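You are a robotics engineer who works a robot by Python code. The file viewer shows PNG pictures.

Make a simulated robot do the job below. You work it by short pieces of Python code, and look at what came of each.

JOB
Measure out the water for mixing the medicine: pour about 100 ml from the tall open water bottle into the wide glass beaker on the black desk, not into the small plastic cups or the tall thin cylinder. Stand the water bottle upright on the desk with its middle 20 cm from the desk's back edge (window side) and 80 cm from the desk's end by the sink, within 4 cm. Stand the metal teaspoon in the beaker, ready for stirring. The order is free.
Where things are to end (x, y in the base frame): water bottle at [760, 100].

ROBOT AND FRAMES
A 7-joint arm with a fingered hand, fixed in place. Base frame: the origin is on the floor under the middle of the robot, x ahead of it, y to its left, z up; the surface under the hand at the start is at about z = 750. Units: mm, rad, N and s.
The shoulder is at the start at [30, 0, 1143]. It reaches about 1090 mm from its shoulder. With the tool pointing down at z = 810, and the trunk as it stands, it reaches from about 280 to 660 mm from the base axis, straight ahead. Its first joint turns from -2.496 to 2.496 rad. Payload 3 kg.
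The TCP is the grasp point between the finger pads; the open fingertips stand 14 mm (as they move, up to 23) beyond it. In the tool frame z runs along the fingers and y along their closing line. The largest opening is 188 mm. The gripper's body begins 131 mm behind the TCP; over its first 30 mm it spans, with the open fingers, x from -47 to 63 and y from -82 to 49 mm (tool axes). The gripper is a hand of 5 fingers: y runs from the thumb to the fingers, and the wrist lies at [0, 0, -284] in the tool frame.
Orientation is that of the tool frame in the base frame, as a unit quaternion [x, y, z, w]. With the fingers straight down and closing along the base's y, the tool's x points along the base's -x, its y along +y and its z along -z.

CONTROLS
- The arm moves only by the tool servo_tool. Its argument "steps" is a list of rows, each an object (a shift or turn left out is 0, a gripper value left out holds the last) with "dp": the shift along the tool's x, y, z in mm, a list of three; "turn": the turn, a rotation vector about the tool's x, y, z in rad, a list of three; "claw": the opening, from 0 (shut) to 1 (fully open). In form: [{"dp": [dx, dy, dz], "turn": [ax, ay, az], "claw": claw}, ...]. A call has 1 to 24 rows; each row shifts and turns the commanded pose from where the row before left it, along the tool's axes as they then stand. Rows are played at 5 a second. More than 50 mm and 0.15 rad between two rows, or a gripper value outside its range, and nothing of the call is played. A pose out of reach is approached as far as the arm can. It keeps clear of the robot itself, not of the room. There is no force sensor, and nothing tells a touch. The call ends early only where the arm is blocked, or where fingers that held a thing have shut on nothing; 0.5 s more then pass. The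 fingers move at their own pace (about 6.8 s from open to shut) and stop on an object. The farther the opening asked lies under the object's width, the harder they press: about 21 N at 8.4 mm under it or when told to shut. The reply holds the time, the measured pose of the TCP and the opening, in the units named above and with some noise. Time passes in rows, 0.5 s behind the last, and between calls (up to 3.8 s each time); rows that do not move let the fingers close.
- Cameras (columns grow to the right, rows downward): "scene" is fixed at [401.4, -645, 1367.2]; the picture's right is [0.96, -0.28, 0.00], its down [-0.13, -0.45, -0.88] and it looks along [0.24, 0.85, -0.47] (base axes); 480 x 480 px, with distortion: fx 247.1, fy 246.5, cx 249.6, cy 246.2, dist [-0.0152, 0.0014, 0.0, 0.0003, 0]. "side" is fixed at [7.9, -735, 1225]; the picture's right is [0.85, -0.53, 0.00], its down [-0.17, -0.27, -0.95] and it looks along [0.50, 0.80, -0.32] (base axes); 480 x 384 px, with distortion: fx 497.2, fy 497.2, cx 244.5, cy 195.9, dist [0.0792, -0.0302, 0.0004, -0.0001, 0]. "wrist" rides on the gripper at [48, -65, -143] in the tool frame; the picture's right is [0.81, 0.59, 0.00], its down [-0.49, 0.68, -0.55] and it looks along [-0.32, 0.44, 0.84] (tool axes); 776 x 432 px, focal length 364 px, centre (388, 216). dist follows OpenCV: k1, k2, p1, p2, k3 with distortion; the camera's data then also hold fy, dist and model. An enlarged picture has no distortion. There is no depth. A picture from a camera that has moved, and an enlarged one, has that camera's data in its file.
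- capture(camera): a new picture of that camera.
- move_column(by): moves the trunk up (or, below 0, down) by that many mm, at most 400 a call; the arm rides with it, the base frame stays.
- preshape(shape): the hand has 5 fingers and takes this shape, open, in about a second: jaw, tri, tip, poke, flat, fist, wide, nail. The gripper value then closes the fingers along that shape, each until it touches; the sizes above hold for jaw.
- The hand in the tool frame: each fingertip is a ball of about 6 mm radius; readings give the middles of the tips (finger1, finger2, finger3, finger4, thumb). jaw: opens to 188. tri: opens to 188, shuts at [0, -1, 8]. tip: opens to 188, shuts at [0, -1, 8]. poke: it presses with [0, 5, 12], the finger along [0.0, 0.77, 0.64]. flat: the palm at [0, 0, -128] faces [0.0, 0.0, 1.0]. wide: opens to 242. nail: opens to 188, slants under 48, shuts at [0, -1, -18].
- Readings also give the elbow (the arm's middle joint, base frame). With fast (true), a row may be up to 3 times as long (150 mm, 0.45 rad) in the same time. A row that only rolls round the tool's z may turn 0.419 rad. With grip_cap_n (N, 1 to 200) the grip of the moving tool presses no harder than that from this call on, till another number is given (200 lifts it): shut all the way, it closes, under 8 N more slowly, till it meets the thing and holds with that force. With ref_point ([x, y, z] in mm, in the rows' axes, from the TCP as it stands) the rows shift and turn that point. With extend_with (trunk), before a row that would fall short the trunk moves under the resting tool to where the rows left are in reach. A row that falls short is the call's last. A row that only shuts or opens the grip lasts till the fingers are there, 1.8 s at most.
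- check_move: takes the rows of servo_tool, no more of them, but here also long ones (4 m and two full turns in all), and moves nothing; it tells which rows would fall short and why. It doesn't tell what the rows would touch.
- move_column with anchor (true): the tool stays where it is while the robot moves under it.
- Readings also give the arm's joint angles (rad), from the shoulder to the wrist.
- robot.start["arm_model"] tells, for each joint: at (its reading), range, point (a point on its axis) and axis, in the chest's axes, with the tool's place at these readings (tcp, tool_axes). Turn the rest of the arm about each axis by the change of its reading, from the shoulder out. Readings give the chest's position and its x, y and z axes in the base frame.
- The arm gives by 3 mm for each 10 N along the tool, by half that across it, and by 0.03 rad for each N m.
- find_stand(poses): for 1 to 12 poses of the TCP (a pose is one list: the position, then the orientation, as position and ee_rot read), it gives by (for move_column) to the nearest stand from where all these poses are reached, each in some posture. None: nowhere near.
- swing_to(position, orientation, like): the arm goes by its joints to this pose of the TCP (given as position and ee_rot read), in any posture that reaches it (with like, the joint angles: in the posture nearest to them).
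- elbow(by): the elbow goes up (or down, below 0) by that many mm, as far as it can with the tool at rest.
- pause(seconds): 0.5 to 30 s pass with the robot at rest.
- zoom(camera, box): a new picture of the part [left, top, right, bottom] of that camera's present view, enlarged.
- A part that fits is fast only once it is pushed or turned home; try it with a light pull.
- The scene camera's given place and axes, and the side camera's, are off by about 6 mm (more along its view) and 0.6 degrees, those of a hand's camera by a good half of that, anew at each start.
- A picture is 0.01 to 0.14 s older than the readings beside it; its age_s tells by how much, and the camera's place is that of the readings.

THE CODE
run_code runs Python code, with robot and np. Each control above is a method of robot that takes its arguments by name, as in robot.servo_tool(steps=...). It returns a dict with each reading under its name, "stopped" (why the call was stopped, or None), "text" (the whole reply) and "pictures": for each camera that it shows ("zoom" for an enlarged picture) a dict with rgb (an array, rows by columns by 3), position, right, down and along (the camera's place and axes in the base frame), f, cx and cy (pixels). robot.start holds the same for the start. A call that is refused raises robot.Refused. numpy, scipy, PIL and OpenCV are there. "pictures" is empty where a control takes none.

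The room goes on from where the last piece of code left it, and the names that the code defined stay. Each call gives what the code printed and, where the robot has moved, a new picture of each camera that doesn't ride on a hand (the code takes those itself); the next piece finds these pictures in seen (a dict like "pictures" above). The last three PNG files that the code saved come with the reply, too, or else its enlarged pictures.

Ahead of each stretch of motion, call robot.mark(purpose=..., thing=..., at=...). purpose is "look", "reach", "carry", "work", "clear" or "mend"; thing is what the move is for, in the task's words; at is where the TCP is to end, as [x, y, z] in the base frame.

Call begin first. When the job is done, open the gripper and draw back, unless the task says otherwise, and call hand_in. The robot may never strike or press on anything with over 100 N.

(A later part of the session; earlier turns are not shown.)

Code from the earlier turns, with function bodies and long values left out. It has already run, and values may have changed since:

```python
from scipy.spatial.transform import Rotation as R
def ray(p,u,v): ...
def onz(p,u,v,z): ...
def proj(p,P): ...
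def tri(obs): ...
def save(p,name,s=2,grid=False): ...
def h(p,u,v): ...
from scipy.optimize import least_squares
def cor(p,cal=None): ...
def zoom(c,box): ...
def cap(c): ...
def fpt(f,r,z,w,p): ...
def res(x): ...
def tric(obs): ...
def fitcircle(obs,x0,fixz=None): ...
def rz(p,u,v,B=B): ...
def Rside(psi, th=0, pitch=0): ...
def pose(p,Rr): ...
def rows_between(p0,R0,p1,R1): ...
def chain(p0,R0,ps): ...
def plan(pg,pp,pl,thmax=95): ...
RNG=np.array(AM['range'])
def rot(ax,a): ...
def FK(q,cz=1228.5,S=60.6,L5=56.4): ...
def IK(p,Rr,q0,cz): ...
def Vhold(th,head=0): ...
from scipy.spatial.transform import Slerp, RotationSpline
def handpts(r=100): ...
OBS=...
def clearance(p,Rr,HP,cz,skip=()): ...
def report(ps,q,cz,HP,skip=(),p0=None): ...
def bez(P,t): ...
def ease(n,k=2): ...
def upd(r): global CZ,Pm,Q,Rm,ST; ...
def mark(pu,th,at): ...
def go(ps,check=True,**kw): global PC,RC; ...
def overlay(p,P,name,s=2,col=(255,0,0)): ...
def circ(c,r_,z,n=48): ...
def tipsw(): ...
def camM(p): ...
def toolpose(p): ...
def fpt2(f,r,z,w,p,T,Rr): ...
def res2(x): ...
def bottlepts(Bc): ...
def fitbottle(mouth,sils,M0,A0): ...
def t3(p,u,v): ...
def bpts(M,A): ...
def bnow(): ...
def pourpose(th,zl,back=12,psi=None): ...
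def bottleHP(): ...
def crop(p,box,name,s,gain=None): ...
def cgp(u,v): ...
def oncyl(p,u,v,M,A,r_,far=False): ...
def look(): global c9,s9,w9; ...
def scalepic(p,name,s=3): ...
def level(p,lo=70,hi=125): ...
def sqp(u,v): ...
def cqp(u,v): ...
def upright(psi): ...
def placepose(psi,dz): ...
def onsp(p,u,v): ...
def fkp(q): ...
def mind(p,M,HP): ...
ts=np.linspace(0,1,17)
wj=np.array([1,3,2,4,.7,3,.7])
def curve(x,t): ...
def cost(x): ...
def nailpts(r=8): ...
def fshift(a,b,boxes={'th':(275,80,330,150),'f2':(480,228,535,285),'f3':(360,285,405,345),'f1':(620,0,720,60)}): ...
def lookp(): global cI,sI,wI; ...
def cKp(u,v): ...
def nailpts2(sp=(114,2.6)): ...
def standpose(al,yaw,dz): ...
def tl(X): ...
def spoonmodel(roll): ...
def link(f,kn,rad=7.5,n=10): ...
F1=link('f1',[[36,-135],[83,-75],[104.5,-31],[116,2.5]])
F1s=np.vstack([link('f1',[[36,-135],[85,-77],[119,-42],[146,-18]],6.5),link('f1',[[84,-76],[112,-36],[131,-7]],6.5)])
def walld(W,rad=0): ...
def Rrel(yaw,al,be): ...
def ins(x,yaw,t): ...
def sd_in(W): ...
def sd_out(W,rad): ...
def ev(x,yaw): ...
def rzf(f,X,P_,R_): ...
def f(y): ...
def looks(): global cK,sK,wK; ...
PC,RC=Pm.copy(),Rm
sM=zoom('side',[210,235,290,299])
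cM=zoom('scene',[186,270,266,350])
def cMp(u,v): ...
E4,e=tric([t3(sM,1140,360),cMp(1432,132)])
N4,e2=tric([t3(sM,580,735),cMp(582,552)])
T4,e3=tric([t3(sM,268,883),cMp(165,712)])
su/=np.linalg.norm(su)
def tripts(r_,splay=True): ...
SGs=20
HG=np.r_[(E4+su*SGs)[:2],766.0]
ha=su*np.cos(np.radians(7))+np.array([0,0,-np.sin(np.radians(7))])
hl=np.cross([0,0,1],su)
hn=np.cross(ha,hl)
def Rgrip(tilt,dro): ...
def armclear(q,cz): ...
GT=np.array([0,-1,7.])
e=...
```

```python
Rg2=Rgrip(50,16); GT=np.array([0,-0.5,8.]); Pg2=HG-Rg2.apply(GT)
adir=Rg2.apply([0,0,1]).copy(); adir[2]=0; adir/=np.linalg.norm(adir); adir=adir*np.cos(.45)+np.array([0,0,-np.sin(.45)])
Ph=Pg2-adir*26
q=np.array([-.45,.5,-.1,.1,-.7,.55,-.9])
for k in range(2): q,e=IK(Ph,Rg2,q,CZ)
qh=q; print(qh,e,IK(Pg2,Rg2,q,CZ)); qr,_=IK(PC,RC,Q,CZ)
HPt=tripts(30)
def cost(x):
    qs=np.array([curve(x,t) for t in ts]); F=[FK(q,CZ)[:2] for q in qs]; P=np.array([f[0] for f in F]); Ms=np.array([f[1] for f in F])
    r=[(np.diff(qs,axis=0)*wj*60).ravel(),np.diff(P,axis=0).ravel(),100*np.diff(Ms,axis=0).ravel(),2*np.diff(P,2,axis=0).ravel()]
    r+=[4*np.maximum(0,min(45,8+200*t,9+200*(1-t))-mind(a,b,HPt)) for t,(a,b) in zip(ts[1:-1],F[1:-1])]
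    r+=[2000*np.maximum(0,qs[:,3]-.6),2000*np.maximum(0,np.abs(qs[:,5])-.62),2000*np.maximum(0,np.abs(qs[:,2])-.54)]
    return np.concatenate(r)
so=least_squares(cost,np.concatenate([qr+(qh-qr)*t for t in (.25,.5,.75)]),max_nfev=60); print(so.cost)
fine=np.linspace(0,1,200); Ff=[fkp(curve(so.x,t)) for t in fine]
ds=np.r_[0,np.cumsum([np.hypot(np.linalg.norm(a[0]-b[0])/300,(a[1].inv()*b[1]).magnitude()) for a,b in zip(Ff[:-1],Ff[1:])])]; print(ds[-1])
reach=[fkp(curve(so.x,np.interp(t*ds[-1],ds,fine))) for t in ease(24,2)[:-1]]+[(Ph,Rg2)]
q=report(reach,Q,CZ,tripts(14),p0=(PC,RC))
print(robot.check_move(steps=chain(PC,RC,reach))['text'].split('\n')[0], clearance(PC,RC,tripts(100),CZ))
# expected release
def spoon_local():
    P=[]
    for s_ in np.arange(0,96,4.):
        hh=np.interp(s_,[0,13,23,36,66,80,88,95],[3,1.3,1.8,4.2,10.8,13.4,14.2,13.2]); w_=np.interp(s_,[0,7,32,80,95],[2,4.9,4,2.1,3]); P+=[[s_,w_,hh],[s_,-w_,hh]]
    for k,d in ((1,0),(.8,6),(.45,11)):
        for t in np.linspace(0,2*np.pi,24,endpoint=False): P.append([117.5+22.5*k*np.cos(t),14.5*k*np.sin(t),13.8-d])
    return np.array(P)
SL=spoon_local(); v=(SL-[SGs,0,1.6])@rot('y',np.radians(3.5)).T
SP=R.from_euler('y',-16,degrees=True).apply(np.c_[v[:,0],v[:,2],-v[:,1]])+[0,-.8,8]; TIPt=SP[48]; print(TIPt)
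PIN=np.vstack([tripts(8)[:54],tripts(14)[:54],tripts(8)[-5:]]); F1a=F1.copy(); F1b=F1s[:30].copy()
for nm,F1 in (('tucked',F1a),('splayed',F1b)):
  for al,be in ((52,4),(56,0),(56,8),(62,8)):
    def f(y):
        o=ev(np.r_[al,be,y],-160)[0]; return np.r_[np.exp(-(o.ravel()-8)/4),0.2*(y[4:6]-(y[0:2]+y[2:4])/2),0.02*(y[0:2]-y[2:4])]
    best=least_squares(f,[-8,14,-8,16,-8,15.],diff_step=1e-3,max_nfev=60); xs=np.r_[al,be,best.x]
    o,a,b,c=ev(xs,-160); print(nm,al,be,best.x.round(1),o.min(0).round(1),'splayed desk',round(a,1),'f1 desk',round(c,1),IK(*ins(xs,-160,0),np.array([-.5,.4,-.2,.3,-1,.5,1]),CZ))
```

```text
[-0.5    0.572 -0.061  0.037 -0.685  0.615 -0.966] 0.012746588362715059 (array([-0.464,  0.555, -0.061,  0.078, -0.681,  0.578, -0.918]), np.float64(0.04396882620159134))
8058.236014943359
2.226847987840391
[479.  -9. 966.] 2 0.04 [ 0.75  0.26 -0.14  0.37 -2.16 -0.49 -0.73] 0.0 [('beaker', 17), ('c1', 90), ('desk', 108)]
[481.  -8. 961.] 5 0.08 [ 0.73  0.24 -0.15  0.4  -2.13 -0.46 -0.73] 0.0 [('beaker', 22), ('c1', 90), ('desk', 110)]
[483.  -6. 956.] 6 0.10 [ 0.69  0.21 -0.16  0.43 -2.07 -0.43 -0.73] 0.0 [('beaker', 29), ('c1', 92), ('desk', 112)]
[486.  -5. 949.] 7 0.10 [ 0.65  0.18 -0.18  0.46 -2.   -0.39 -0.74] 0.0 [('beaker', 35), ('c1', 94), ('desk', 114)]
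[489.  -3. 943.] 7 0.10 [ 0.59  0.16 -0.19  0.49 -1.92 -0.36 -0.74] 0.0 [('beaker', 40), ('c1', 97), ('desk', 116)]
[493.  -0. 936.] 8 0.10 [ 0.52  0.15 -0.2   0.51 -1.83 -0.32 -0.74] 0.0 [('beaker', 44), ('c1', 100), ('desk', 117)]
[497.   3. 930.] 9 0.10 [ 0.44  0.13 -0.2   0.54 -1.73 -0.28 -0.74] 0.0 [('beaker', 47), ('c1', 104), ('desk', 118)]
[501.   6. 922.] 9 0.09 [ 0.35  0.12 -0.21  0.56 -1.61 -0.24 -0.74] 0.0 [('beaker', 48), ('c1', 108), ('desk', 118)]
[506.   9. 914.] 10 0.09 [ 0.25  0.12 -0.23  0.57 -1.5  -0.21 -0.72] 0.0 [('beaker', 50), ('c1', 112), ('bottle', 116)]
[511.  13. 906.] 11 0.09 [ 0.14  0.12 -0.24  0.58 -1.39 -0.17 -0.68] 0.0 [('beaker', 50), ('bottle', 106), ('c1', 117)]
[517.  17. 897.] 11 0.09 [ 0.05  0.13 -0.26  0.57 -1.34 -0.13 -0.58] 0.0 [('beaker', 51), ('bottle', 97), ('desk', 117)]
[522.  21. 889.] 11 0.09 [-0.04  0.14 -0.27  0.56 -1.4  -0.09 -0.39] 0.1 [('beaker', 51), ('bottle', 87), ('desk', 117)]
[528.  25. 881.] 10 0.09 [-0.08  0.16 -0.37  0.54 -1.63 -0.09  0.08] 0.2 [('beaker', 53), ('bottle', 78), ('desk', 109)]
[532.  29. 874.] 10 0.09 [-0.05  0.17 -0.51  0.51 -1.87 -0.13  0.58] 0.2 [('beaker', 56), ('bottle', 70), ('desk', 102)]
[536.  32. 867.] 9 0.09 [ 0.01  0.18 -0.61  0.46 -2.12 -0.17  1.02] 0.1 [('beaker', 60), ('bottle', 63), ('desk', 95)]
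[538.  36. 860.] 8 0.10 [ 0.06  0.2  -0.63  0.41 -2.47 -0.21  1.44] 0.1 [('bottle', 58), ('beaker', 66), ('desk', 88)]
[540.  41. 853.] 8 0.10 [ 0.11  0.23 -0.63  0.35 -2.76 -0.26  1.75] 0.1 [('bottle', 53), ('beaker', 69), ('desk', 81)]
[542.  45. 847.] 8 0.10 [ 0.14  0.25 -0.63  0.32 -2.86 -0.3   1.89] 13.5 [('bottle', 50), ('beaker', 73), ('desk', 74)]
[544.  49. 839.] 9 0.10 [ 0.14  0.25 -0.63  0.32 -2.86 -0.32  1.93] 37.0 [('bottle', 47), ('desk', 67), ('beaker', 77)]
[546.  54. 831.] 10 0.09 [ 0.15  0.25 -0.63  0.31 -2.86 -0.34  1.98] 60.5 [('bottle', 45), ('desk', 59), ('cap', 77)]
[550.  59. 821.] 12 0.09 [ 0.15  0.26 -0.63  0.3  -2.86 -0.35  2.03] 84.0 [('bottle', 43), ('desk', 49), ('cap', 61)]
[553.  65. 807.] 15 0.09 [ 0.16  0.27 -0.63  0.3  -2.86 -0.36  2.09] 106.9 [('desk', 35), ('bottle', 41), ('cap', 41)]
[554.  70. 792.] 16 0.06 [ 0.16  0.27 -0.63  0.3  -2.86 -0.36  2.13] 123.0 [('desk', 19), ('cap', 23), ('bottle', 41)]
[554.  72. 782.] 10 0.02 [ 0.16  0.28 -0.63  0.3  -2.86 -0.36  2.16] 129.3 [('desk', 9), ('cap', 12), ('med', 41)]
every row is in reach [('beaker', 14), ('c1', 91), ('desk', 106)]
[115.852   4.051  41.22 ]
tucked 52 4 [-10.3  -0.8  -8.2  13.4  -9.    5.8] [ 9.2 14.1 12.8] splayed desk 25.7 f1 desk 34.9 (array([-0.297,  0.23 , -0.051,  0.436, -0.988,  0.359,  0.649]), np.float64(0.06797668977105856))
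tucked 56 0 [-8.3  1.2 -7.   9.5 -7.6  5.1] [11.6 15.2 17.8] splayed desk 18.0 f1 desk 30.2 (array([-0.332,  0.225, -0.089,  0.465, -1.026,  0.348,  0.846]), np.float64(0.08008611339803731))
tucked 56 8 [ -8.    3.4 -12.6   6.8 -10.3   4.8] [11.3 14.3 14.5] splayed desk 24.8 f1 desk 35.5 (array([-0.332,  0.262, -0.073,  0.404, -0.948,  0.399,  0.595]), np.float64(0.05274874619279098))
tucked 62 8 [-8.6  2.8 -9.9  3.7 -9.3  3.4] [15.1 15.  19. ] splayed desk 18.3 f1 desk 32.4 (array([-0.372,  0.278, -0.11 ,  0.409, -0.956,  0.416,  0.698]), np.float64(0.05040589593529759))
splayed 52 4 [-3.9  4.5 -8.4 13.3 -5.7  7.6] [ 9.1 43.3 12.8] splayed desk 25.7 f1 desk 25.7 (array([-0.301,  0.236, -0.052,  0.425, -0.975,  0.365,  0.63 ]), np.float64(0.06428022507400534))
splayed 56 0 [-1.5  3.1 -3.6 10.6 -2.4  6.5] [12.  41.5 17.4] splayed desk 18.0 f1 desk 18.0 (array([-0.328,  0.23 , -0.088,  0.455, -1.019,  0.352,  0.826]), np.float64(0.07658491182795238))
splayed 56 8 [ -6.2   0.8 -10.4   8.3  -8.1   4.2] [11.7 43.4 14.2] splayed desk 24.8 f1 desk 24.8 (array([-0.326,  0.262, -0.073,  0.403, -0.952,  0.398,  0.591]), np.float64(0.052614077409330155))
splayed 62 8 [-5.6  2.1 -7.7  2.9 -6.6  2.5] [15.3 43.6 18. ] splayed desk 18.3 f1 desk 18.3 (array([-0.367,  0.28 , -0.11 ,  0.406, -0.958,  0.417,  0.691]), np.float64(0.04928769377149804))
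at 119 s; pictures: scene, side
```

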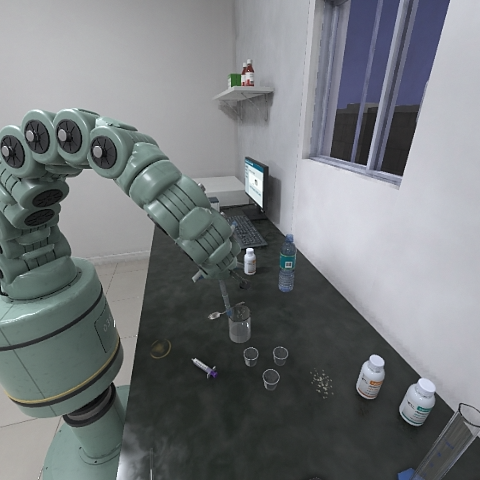

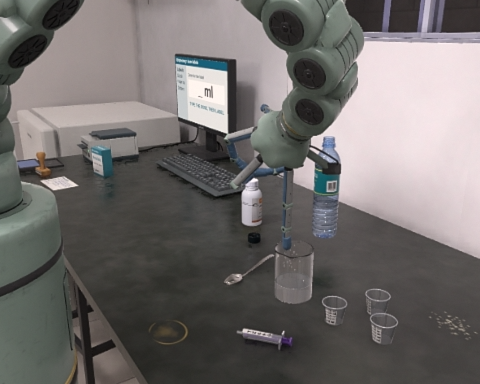

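```python
print(PC,RC.as_quat(),Q,CZ)
print(Pg2,Ph,Rg2.as_quat(),Rg2.as_matrix(),adir)
for p in reach: print(np.round(p[0],1),np.round(p[1].as_quat(),3),p[2:] )
a=zoom('side',[210,235,290,299]); save(a,'a.png',2)
b=zoom('scene',[186,270,266,350]); save(b,'b.png',2)
c=cap('wrist'); save(c,'c.png',1)
```

```text
[477.7  -8.9 967.4] [-0.547  0.712  0.312  0.31 ] [ 0.754  0.271 -0.136  0.361 -2.176 -0.506 -0.735] 1078.4
[552.831  48.451 770.795] [553.991  71.834 782.104] [-0.012  0.907 -0.419 -0.027] [[-0.998 -0.045 -0.038]
 [-0.     0.648 -0.762]
 [ 0.059 -0.76  -0.647]] [-0.045 -0.899 -0.435]
[478.7  -8.5 965.5] [-0.542  0.724  0.298  0.306] ()
[480.7  -7.7 961.4] [-0.532  0.746  0.269  0.298] ()
[483.3  -6.4 955.6] [-0.516  0.773  0.232  0.288] ()
[486.   -4.7 949.5] [-0.498  0.797  0.196  0.28 ] ()
[489.2  -2.8 943.1] [-0.478  0.82   0.159  0.273] ()
[492.8  -0.3 936.5] [-0.456  0.84   0.122  0.267] ()
[496.9   2.5 929.6] [-0.433  0.859  0.085  0.26 ] ()
[501.4   5.8 922.1] [-0.41   0.875  0.048  0.253] ()
[506.3   9.4 914.2] [-0.386  0.889  0.011  0.244] ()
[511.5  13.2 905.9] [-0.363  0.902 -0.026  0.233] ()
[516.9  17.  897.5] [-0.341  0.912 -0.062  0.22 ] ()
[522.4  20.8 889.3] [-0.318  0.92  -0.099  0.205] ()
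[527.6  24.7 881.4] [-0.295  0.927 -0.135  0.188] ()
[532.   28.6 874. ] [-0.271  0.932 -0.171  0.169] ()
[535.7  32.5 866.9] [-0.245  0.936 -0.205  0.149] ()
[538.4  36.5 860.1] [-0.219  0.937 -0.239  0.128] ()
[540.5  40.6 853.4] [-0.191  0.938 -0.27   0.105] ()
[542.2  44.8 846.5] [-0.162  0.936 -0.301  0.082] ()
[544.1  49.4 839.3] [-0.133  0.933 -0.33   0.059] ()
[546.4  54.3 831.1] [-0.103  0.928 -0.357  0.036] ()
[549.5  59.5 821. ] [-0.073  0.921 -0.382  0.013] ()
[552.9  65.  807.2] [-0.043  0.914 -0.403 -0.007] ()
[554.4  69.6 791.6] [-0.022  0.909 -0.416 -0.021] ()
[554.   71.8 782.1] [-0.012  0.907 -0.419 -0.027] ()
at 119 s; pictures: a.png, b.png, c.png
```

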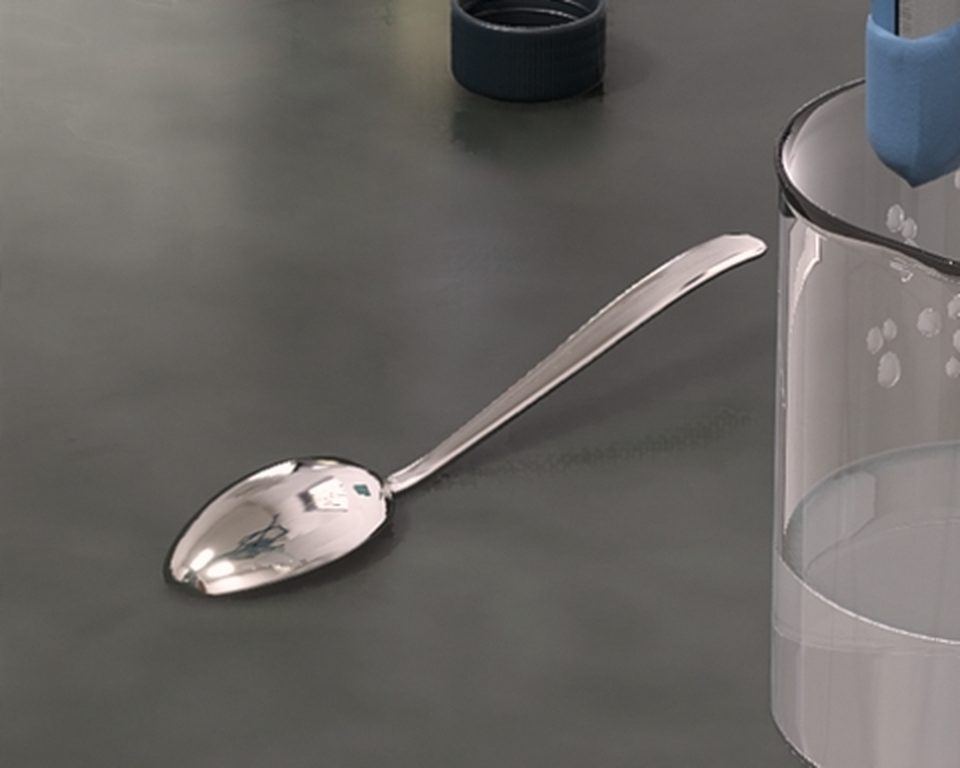

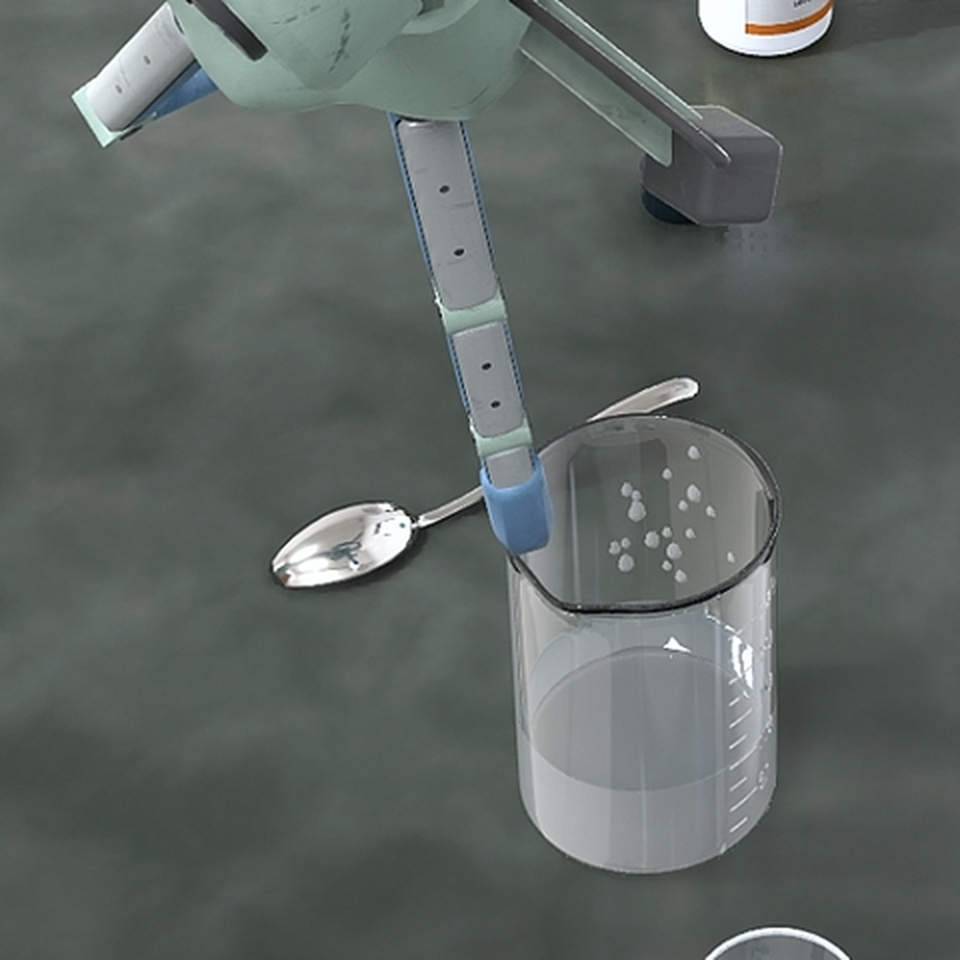

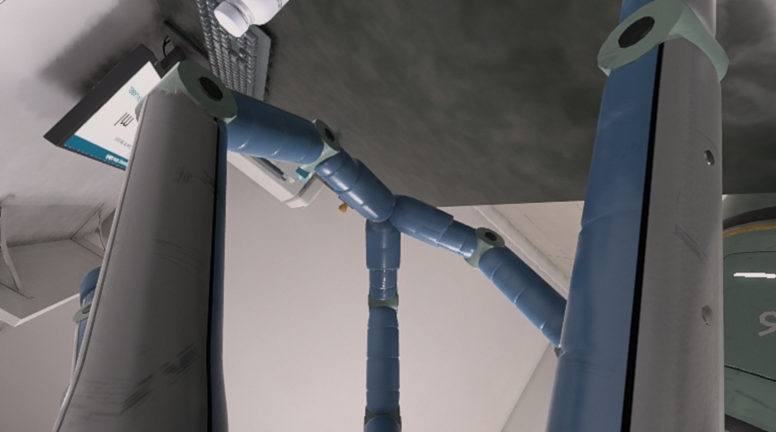

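```python
print(ST['fingertips'])
for r_ in (6,57,100): print(r_,clearance(PC,RC,tripts(r_),CZ))
print(OBS)
ZF=754
xr=np.array([56,0,-8.3,1.2,-7,9.5,-7.6,5.1]); yaw=-160
p0,Rr=ins(xr,yaw,0); p1,_=ins(xr,yaw,1); print(p0,p1,Rr.as_matrix(),(Rg2.inv()*Rr).magnitude())
seq=[reach[i] for i in (1,3,5,7,9,10,11,12,13,14,15,17,19,21,23)]+[(Pg2,Rg2),(Pg2+[0,0,50],Rg2),(p0+[0,0,10],Rr),(p1,Rr)]
print(robot.check_move(steps=chain(PC,RC,seq))['text'])
for i,e in enumerate(reach):
    print(i,clearance(e[0],e[1],tripts(100),CZ),clearance(e[0],e[1],tripts(15),CZ))
print(RNG)
```

```text
[[127.1, -41.2, -7.6], [4.3, 5.8, -17.6], [-3.9, 7.0, -18.5], [-130.5, -42.0, -12.0], [0.1, -2.5, -20.1]]
6 [('beaker', 14), ('c1', 91), ('desk', 106)]
57 [('beaker', 14), ('c1', 91), ('desk', 106)]
100 [('beaker', 14), ('c1', 91), ('desk', 106)]
{'beaker': (np.float64(524.9), np.float64(-84.2), 36, 845.5), 'bottle': (np.float64(759.5726553333787), np.float64(102.79958691763656), 30, 987), 'med': (653, 258, 24, 865), 'cap': (596.5, 158, 15, 767), 'c1': (528, -193, 22, 792), 'c2': (608, -213, 22, 792), 'c3': (558, -272, 22, 792), 'cyl': (748, -535, 45, 1080), 'med2': (789, -352, 32, 870)}
[ 522.961 -113.215  977.096] [ 524.261 -104.915  873.096] [[-0.186  0.943  0.276]
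 [ 0.527  0.333 -0.782]
 [-0.829  0.    -0.559]] 1.4420577357795363
every row is in reach
fingertips at the last pose, as now bent (base frame): [[460.0, -45.0, 772.0], [524.0, -86.0, 879.0], [525.0, -90.0, 886.0], [505.0, -178.0, 988.0], [516.0, -90.0, 884.0]]
0 [('beaker', 17), ('c1', 90), ('desk', 108)] [('beaker', 17), ('c1', 90), ('desk', 108)]
1 [('beaker', 22), ('c1', 90), ('desk', 110)] [('beaker', 22), ('c1', 90), ('desk', 110)]
2 [('beaker', 29), ('c1', 92), ('desk', 112)] [('beaker', 29), ('c1', 92), ('desk', 112)]
3 [('beaker', 35), ('c1', 94), ('desk', 114)] [('beaker', 35), ('c1', 94), ('desk', 114)]
4 [('beaker', 40), ('c1', 97), ('desk', 116)] [('beaker', 40), ('c1', 97), ('desk', 116)]
5 [('beaker', 44), ('c1', 100), ('desk', 117)] [('beaker', 44), ('c1', 100), ('desk', 117)]
6 [('beaker', 47), ('c1', 104), ('desk', 118)] [('beaker', 47), ('c1', 104), ('desk', 118)]
7 [('beaker', 48), ('c1', 108), ('desk', 118)] [('beaker', 48), ('c1', 108), ('desk', 118)]
8 [('beaker', 50), ('desk', 109), ('c1', 112)] [('beaker', 50), ('c1', 112), ('bottle', 116)]
9 [('beaker', 50), ('desk', 99), ('bottle', 106)] [('beaker', 50), ('bottle', 106), ('c1', 117)]
10 [('beaker', 51), ('desk', 89), ('bottle', 97)] [('beaker', 51), ('bottle', 97), ('desk', 117)]
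11 [('beaker', 51), ('desk', 80), ('bottle', 87)] [('beaker', 51), ('bottle', 87), ('desk', 117)]
12 [('beaker', 53), ('desk', 71), ('bottle', 78)] [('beaker', 53), ('bottle', 78), ('desk', 109)]
13 [('beaker', 56), ('desk', 62), ('bottle', 70)] [('beaker', 56), ('bottle', 70), ('desk', 101)]
14 [('desk', 54), ('beaker', 59), ('bottle', 63)] [('beaker', 60), ('bottle', 63), ('desk', 94)]
15 [('desk', 46), ('cap', 54), ('beaker', 57)] [('bottle', 58), ('beaker', 66), ('desk', 87)]
16 [('desk', 38), ('cap', 41), ('bottle', 53)] [('bottle', 53), ('beaker', 69), ('desk', 81)]
17 [('cap', 30), ('desk', 31), ('bottle', 50)] [('bottle', 50), ('beaker', 72), ('desk', 74)]
18 [('cap', 21), ('desk', 22), ('bottle', 47)] [('bottle', 47), ('desk', 67), ('beaker', 76)]
19 [('desk', 12), ('cap', 14), ('bottle', 45)] [('bottle', 45), ('desk', 58), ('cap', 77)]
20 [('desk', -2), ('cap', 5), ('bottle', 43)] [('bottle', 43), ('desk', 48), ('cap', 60)]
21 [('desk', -19), ('cap', -5), ('bottle', 41)] [('desk', 34), ('cap', 41), ('bottle', 41)]
22 [('desk', -37), ('cap', -10), ('bottle', 41)] [('desk', 18), ('cap', 22), ('bottle', 41)]
23 [('desk', -47), ('cap', -13), ('med', 41)] [('desk', 9), ('cap', 12), ('med', 41)]
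[[-2.461  2.461]
 [-0.419  0.646]
 [-0.628  0.628]
 [-0.297  0.646]
 [-2.862  2.862]
 [-0.681  0.681]
 [-3.002  3.002]]
at 119 s; pictures: scene, side
```

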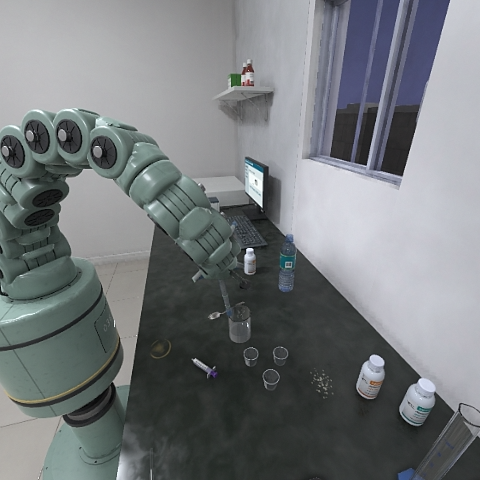

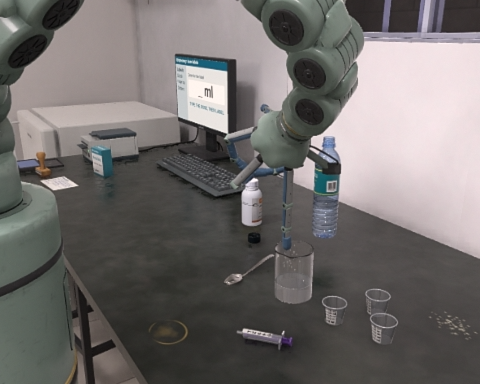

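```python
mark('mend','metal teaspoon',Pg2)
upd(robot.preshape(shape='tri'))
full=[(PC.copy(),RC)]+reach
PP=np.array([e[0] for e in full]); SS=Slerp(np.arange(25),R.concatenate([e[1] for e in full]))
def atu(u): return np.array([np.interp(u,np.arange(25),PP[:,k]) for k in range(3)]),SS(u)
us=np.interp(np.arange(1,24),[0,18,20,22,23],[0,18,19.6,20.6,20.8])
ps=[atu(u)+(16/188,) for u in us]
r=go(ps,grip_cap_n=12)
if r is not None and r['stopped']: PC,RC=Pm.copy(),Rm
w1=cap('wrist'); save(w1,'a.png',1)
```

```text
t 120.1 stopped None pos [477.9  -8.7 967. ] w 175.6 q [ 0.752  0.271 -0.136  0.361 -2.176 -0.504 -0.738] 
 tips [[138.1, -44.5, -17.6], [58.5, 79.5, 8.0], [-58.5, 79.7, 7.4], [-137.3, -45.4, -18.1], [-0.4, -95.9, 8.7]]
t 125.3 stopped None pos [548.6  59.5 821.3] w 14.2 q [-0.976  0.44   0.305  0.192 -0.899  0.463 -0.991] 
 tips [[136.2, -45.1, -16.7], [8.1, 10.6, 8.4], [-7.8, 11.5, 7.0], [-137.1, -44.4, -16.0], [0.3, -13.9, 7.6]]
 err [-0.316  1.057 -1.733] [ 0.099 -0.052 -0.052]
at 125 s; pictures: scene, side, a.png
```

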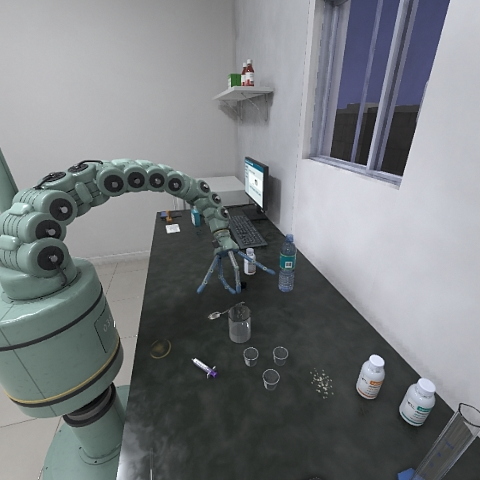

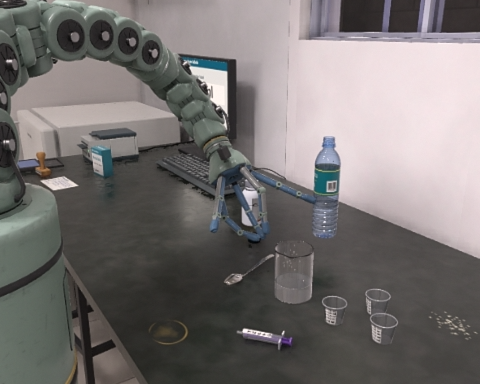

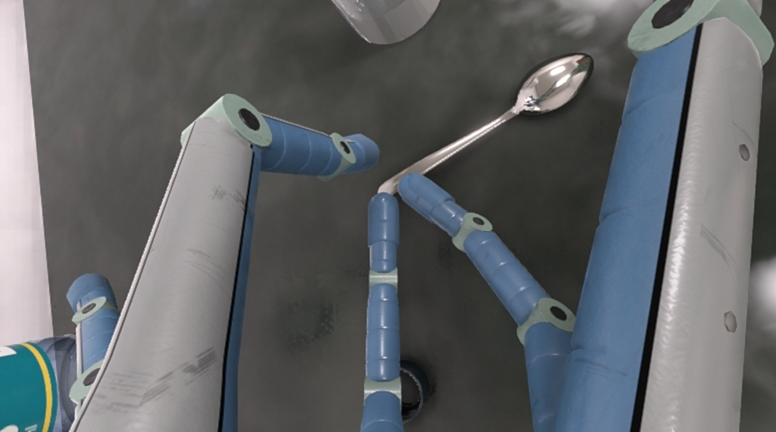

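```python
SW=Rg2.apply(SP)+Pg2
print(len(SW)); print(np.round(SW[::max(1,len(SW)//20)],1))
w2=zoom('wrist',[340,30,620,230]); overlay(w2,SW,'a.png',2)
s2=zoom('side',[205,205,305,295]); 
tips=Rm.apply(np.array(ST['fingertips']))+Pm; print(tips)
overlay(s2,np.vstack([SW,tips]),'b.png',2)
pw,rw=toolpose(cap('wrist')); print(pw-Pm,pw-PC)
seq=[(Ph,Rg2),(Pg2,Rg2),(Pg2+[0,0,50],Rg2),(p0+[0,0,10],Rr),(p1,Rr)]
print(robot.check_move(steps=chain(PC,RC,seq))['text'])
print(w2['rgb'].shape)
```

```text
120
[[571.3  49.2 767.9]
 [559.2  47.2 770. ]
 [547.6  44.2 768.4]
 [535.9  42.3 765.5]
 [524.2  40.6 762.3]
 [512.4  39.  759. ]
 [500.7  37.2 756. ]
 [488.9  35.3 753.6]
 [435.4  19.6 747.9]
 [453.7  35.9 758.8]
 [478.9  30.9 751.2]
 [460.6  14.6 740.3]
 [440.4  17.  752.8]
 [455.   29.9 761.5]
 [475.2  25.9 755.5]
 [460.6  13.  746.7]
 [448.5  15.8 757.2]
 [456.7  23.1 762.1]
 [468.1  20.8 758.7]
 [459.9  13.5 753.8]]
[[418.496  17.792 868.17 ]
 [539.993  59.888 808.098]
 [555.443  63.996 808.069]
 [688.266  60.865 860.229]
 [550.816  44.398 825.552]]
[0.371 0.862 0.031] [ 0.055  1.919 -1.702]
every row is in reach
fingertips at the last pose, as now bent (base frame): [[451.0, -34.0, 768.0], [535.0, -103.0, 861.0], [538.0, -111.0, 875.0], [503.0, -178.0, 996.0], [513.0, -115.0, 868.0]]
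(432, 776, 3)
at 125 s; pictures: scene, side, a.png, b.png
```

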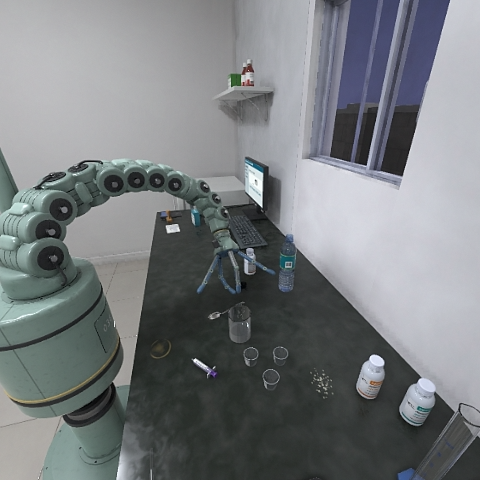

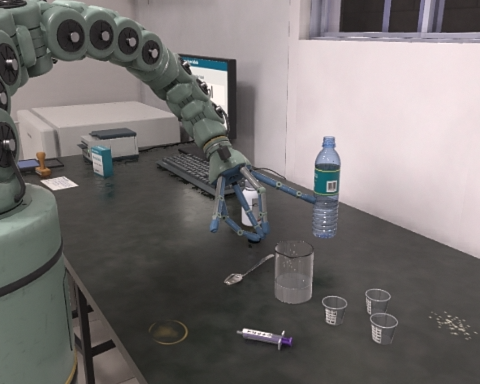

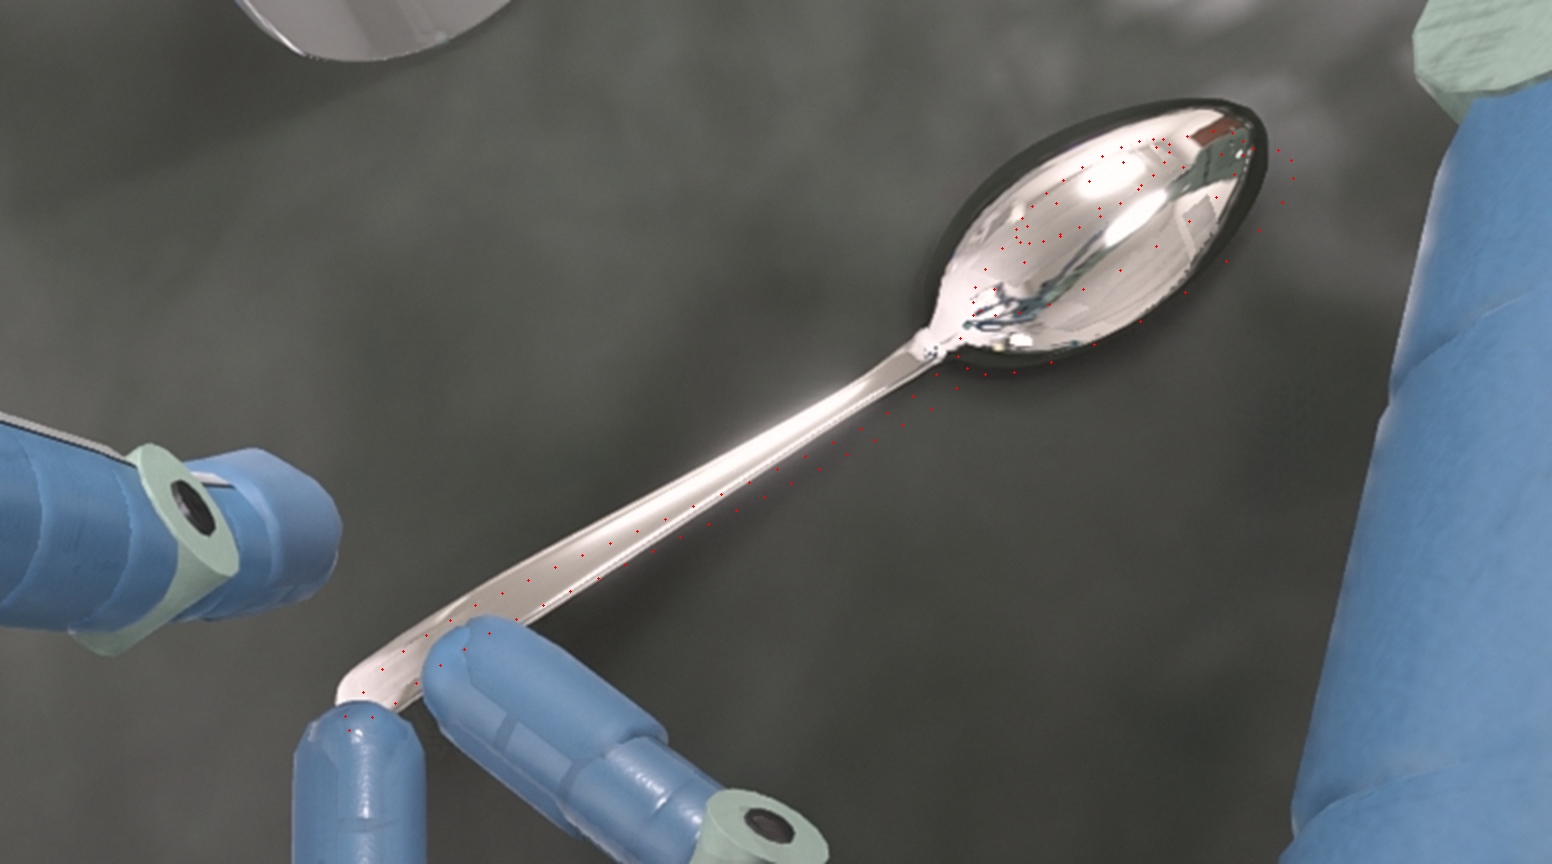

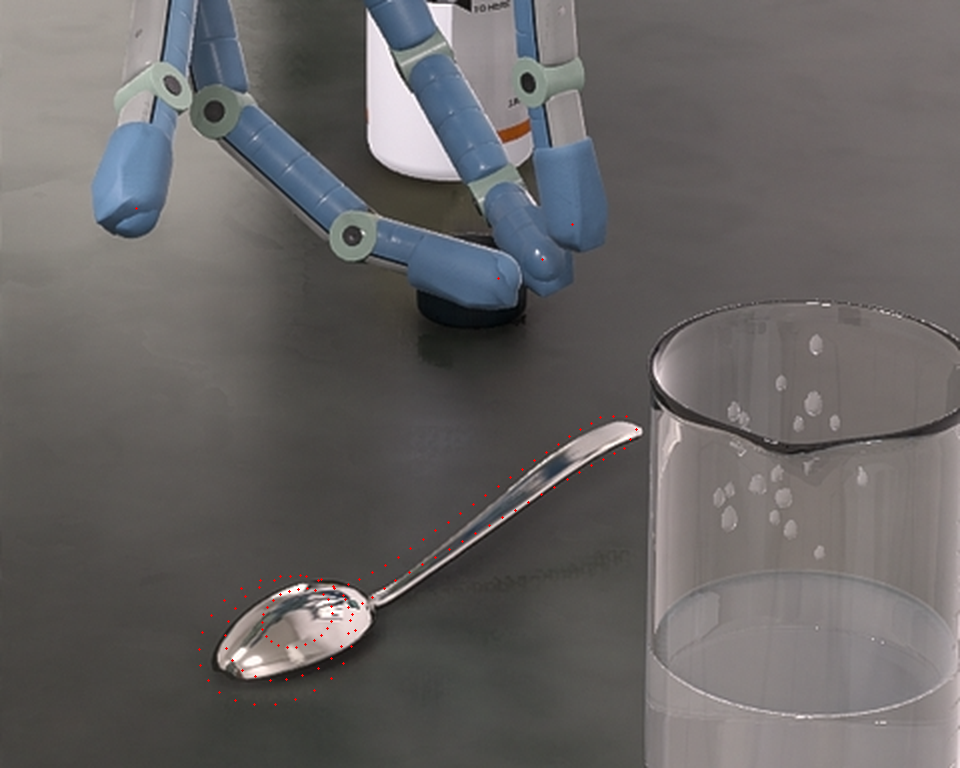

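```python
print('neck',tric([(w2,925/2,345/2),(s2,375/2,602/2)]))
print('tip',tric([(w2,1258/2,115/2),(s2,217/2,668/2)]))
print('end',tric([(w2,345/2,710/2),(s2,640/2,427/2)]))
# handle edges in wrist picture, for trial heights, shown in side picture
pts=[]
for (u,v) in [(400,641),(450,608),(500,577),(550,548),(600,521),(540,617),(600,578),(650,545),(700,512),(410,702)]:
    print((u,v),[np.round(onz(cor(w2),u/2,v/2,z),1) for z in (762,766)])
    for z in (758,762,766,770): pts.append(onz(cor(w2),u/2,v/2,z))
s3=zoom('side',[250,245,285,273]); overlay(s3,np.array(pts),'a.png',3)
print(ha,hn,hl,HG)
```

```text
neck (array([482.976,  25.425, 751.95 ]), [0.5, 0.5])
tip (array([436.51 ,  16.24 , 752.396]), [0.5, 0.5])
end (array([572.119,  45.367, 766.232]), [0.5, 0.5])
(400, 641) [array([562.1,  38. , 762. ]), array([560.8,  39.3, 766. ])]
(450, 608) [array([553.5,  36.4, 762. ]), array([552.5,  37.8, 766. ])]
(500, 577) [array([545.3,  35.2, 762. ]), array([544.4,  36.6, 766. ])]
(550, 548) [array([537.3,  34.2, 762. ]), array([536.5,  35.6, 766. ])]
(600, 521) [array([529.6,  33.6, 762. ]), array([528.9,  35. , 766. ])]
(540, 617) [array([541.7,  42.9, 762. ]), array([540.9,  44.1, 766. ])]
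(600, 578) [array([532.1,  41.1, 762. ]), array([531.5,  42.3, 766. ])]
(650, 545) [array([524.3,  39.6, 762. ]), array([523.8,  40.9, 766. ])]
(700, 512) [array([516.7,  38.1, 762. ]), array([516.3,  39.4, 766. ])]
(410, 702) [array([563.4,  47. , 762. ]), array([562.2,  48.1, 766. ])]
[-0.97  -0.21  -0.122] [-0.119 -0.026  0.993] [ 0.212 -0.977  0.   ] [552.551  42.034 766.   ]
at 125 s; pictures: a.png
```

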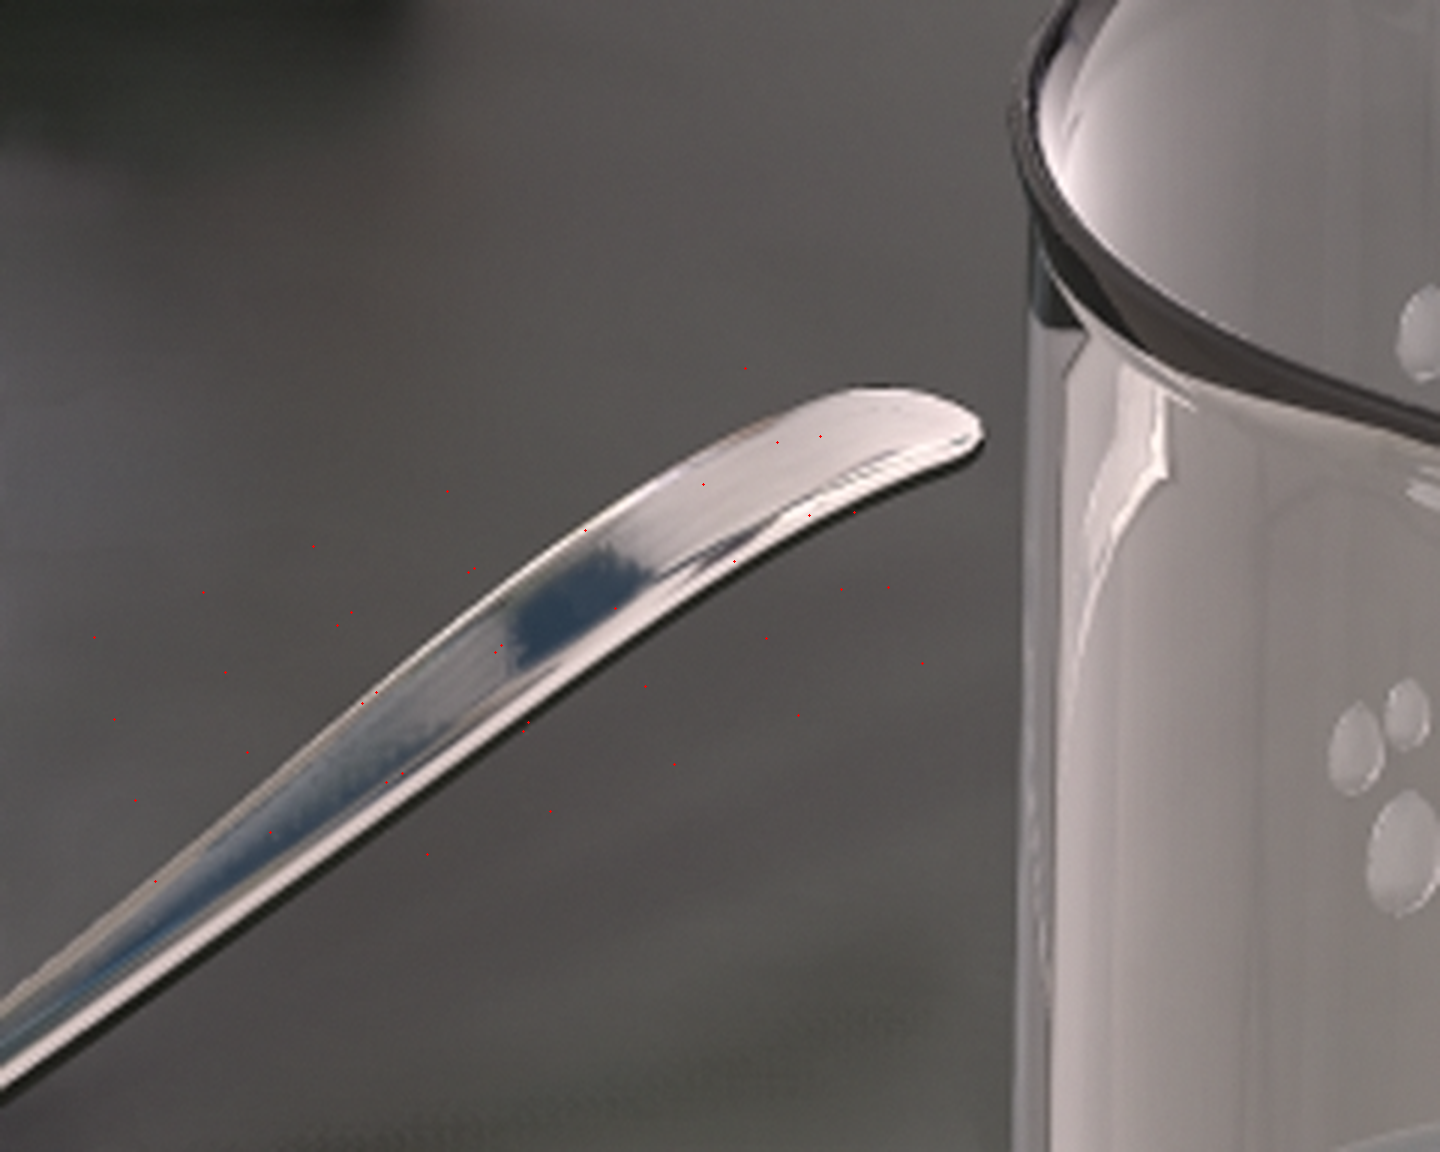

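```python
Pn=Pg2-adir*15+[0,0,1]
S_=Slerp([0,1],R.concatenate([RC,Rg2]))
ts=ease(9,2)
ps=[(bez([PC,PC+[4,8,-20],Ph+[0,1,3],Pn],t),S_(min(1,t*1.25))) for t in ts]
for e in ps: print(np.round(e[0],1),clearance(e[0],e[1],tripts(14),CZ))
r=go(ps)
if r is not None and r['stopped']: PC,RC=Pm.copy(),Rm
tips=Rm.apply(np.array(ST['fingertips']))+Pm; print(tips)
w3=zoom('wrist',[320,110,500,230]); overlay(w3,np.vstack([tips,HG]),'a.png',2)
s3=zoom('side',[240,228,295,272]); overlay(s3,np.vstack([tips,HG]),'b.png',2)
c3=zoom('scene',[222,280,256,314]); overlay(c3,np.vstack([tips,HG]),'c.png',2)
pw,rw=toolpose(cap('wrist')); print(pw-Pm,pw-PC)
```

```text
[549.5  59.7 819.8] [('bottle', 43), ('desk', 47), ('cap', 60)]
[550.6  62.1 813.5] [('desk', 41), ('bottle', 42), ('cap', 52)]
[551.7  64.7 806. ] [('desk', 33), ('bottle', 41), ('cap', 42)]
[552.6  66.7 799. ] [('desk', 26), ('cap', 34), ('bottle', 41)]
[553.1  67.6 792.6] [('desk', 20), ('cap', 26), ('bottle', 42)]
[553.5  67.5 787.1] [('desk', 14), ('cap', 19), ('bottle', 43)]
[553.6  65.9 782.5] [('desk', 10), ('cap', 14), ('med', 45)]
[553.6  63.6 779.5] [('desk', 7), ('cap', 11), ('med', 46)]
[553.5  61.9 778.3] [('desk', 6), ('cap', 11), ('med', 47)]
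t 127.6 stopped None pos [552.2  62.3 777.8] w 14.2 q [-0.754  0.581  0.119  0.033 -0.682  0.588 -1.051] 
 tips [[136.2, -45.1, -16.7], [8.1, 10.6, 8.4], [-7.8, 11.5, 7.0], [-137.1, -44.4, -16.0], [0.3, -13.9, 7.6]]
 err [-1.3    0.359 -0.519] [-0.181 -0.093  0.24 ]
[[418.877  45.358 830.727]
 [543.34   62.689 764.767]
 [559.219  64.409 764.075]
 [691.672  46.462 814.137]
 [552.291  47.523 783.517]]
[ 2.764  1.92  -0.572] [ 1.464  2.279 -1.091]
at 128 s; pictures: scene, side, a.png, b.png, c.png
```

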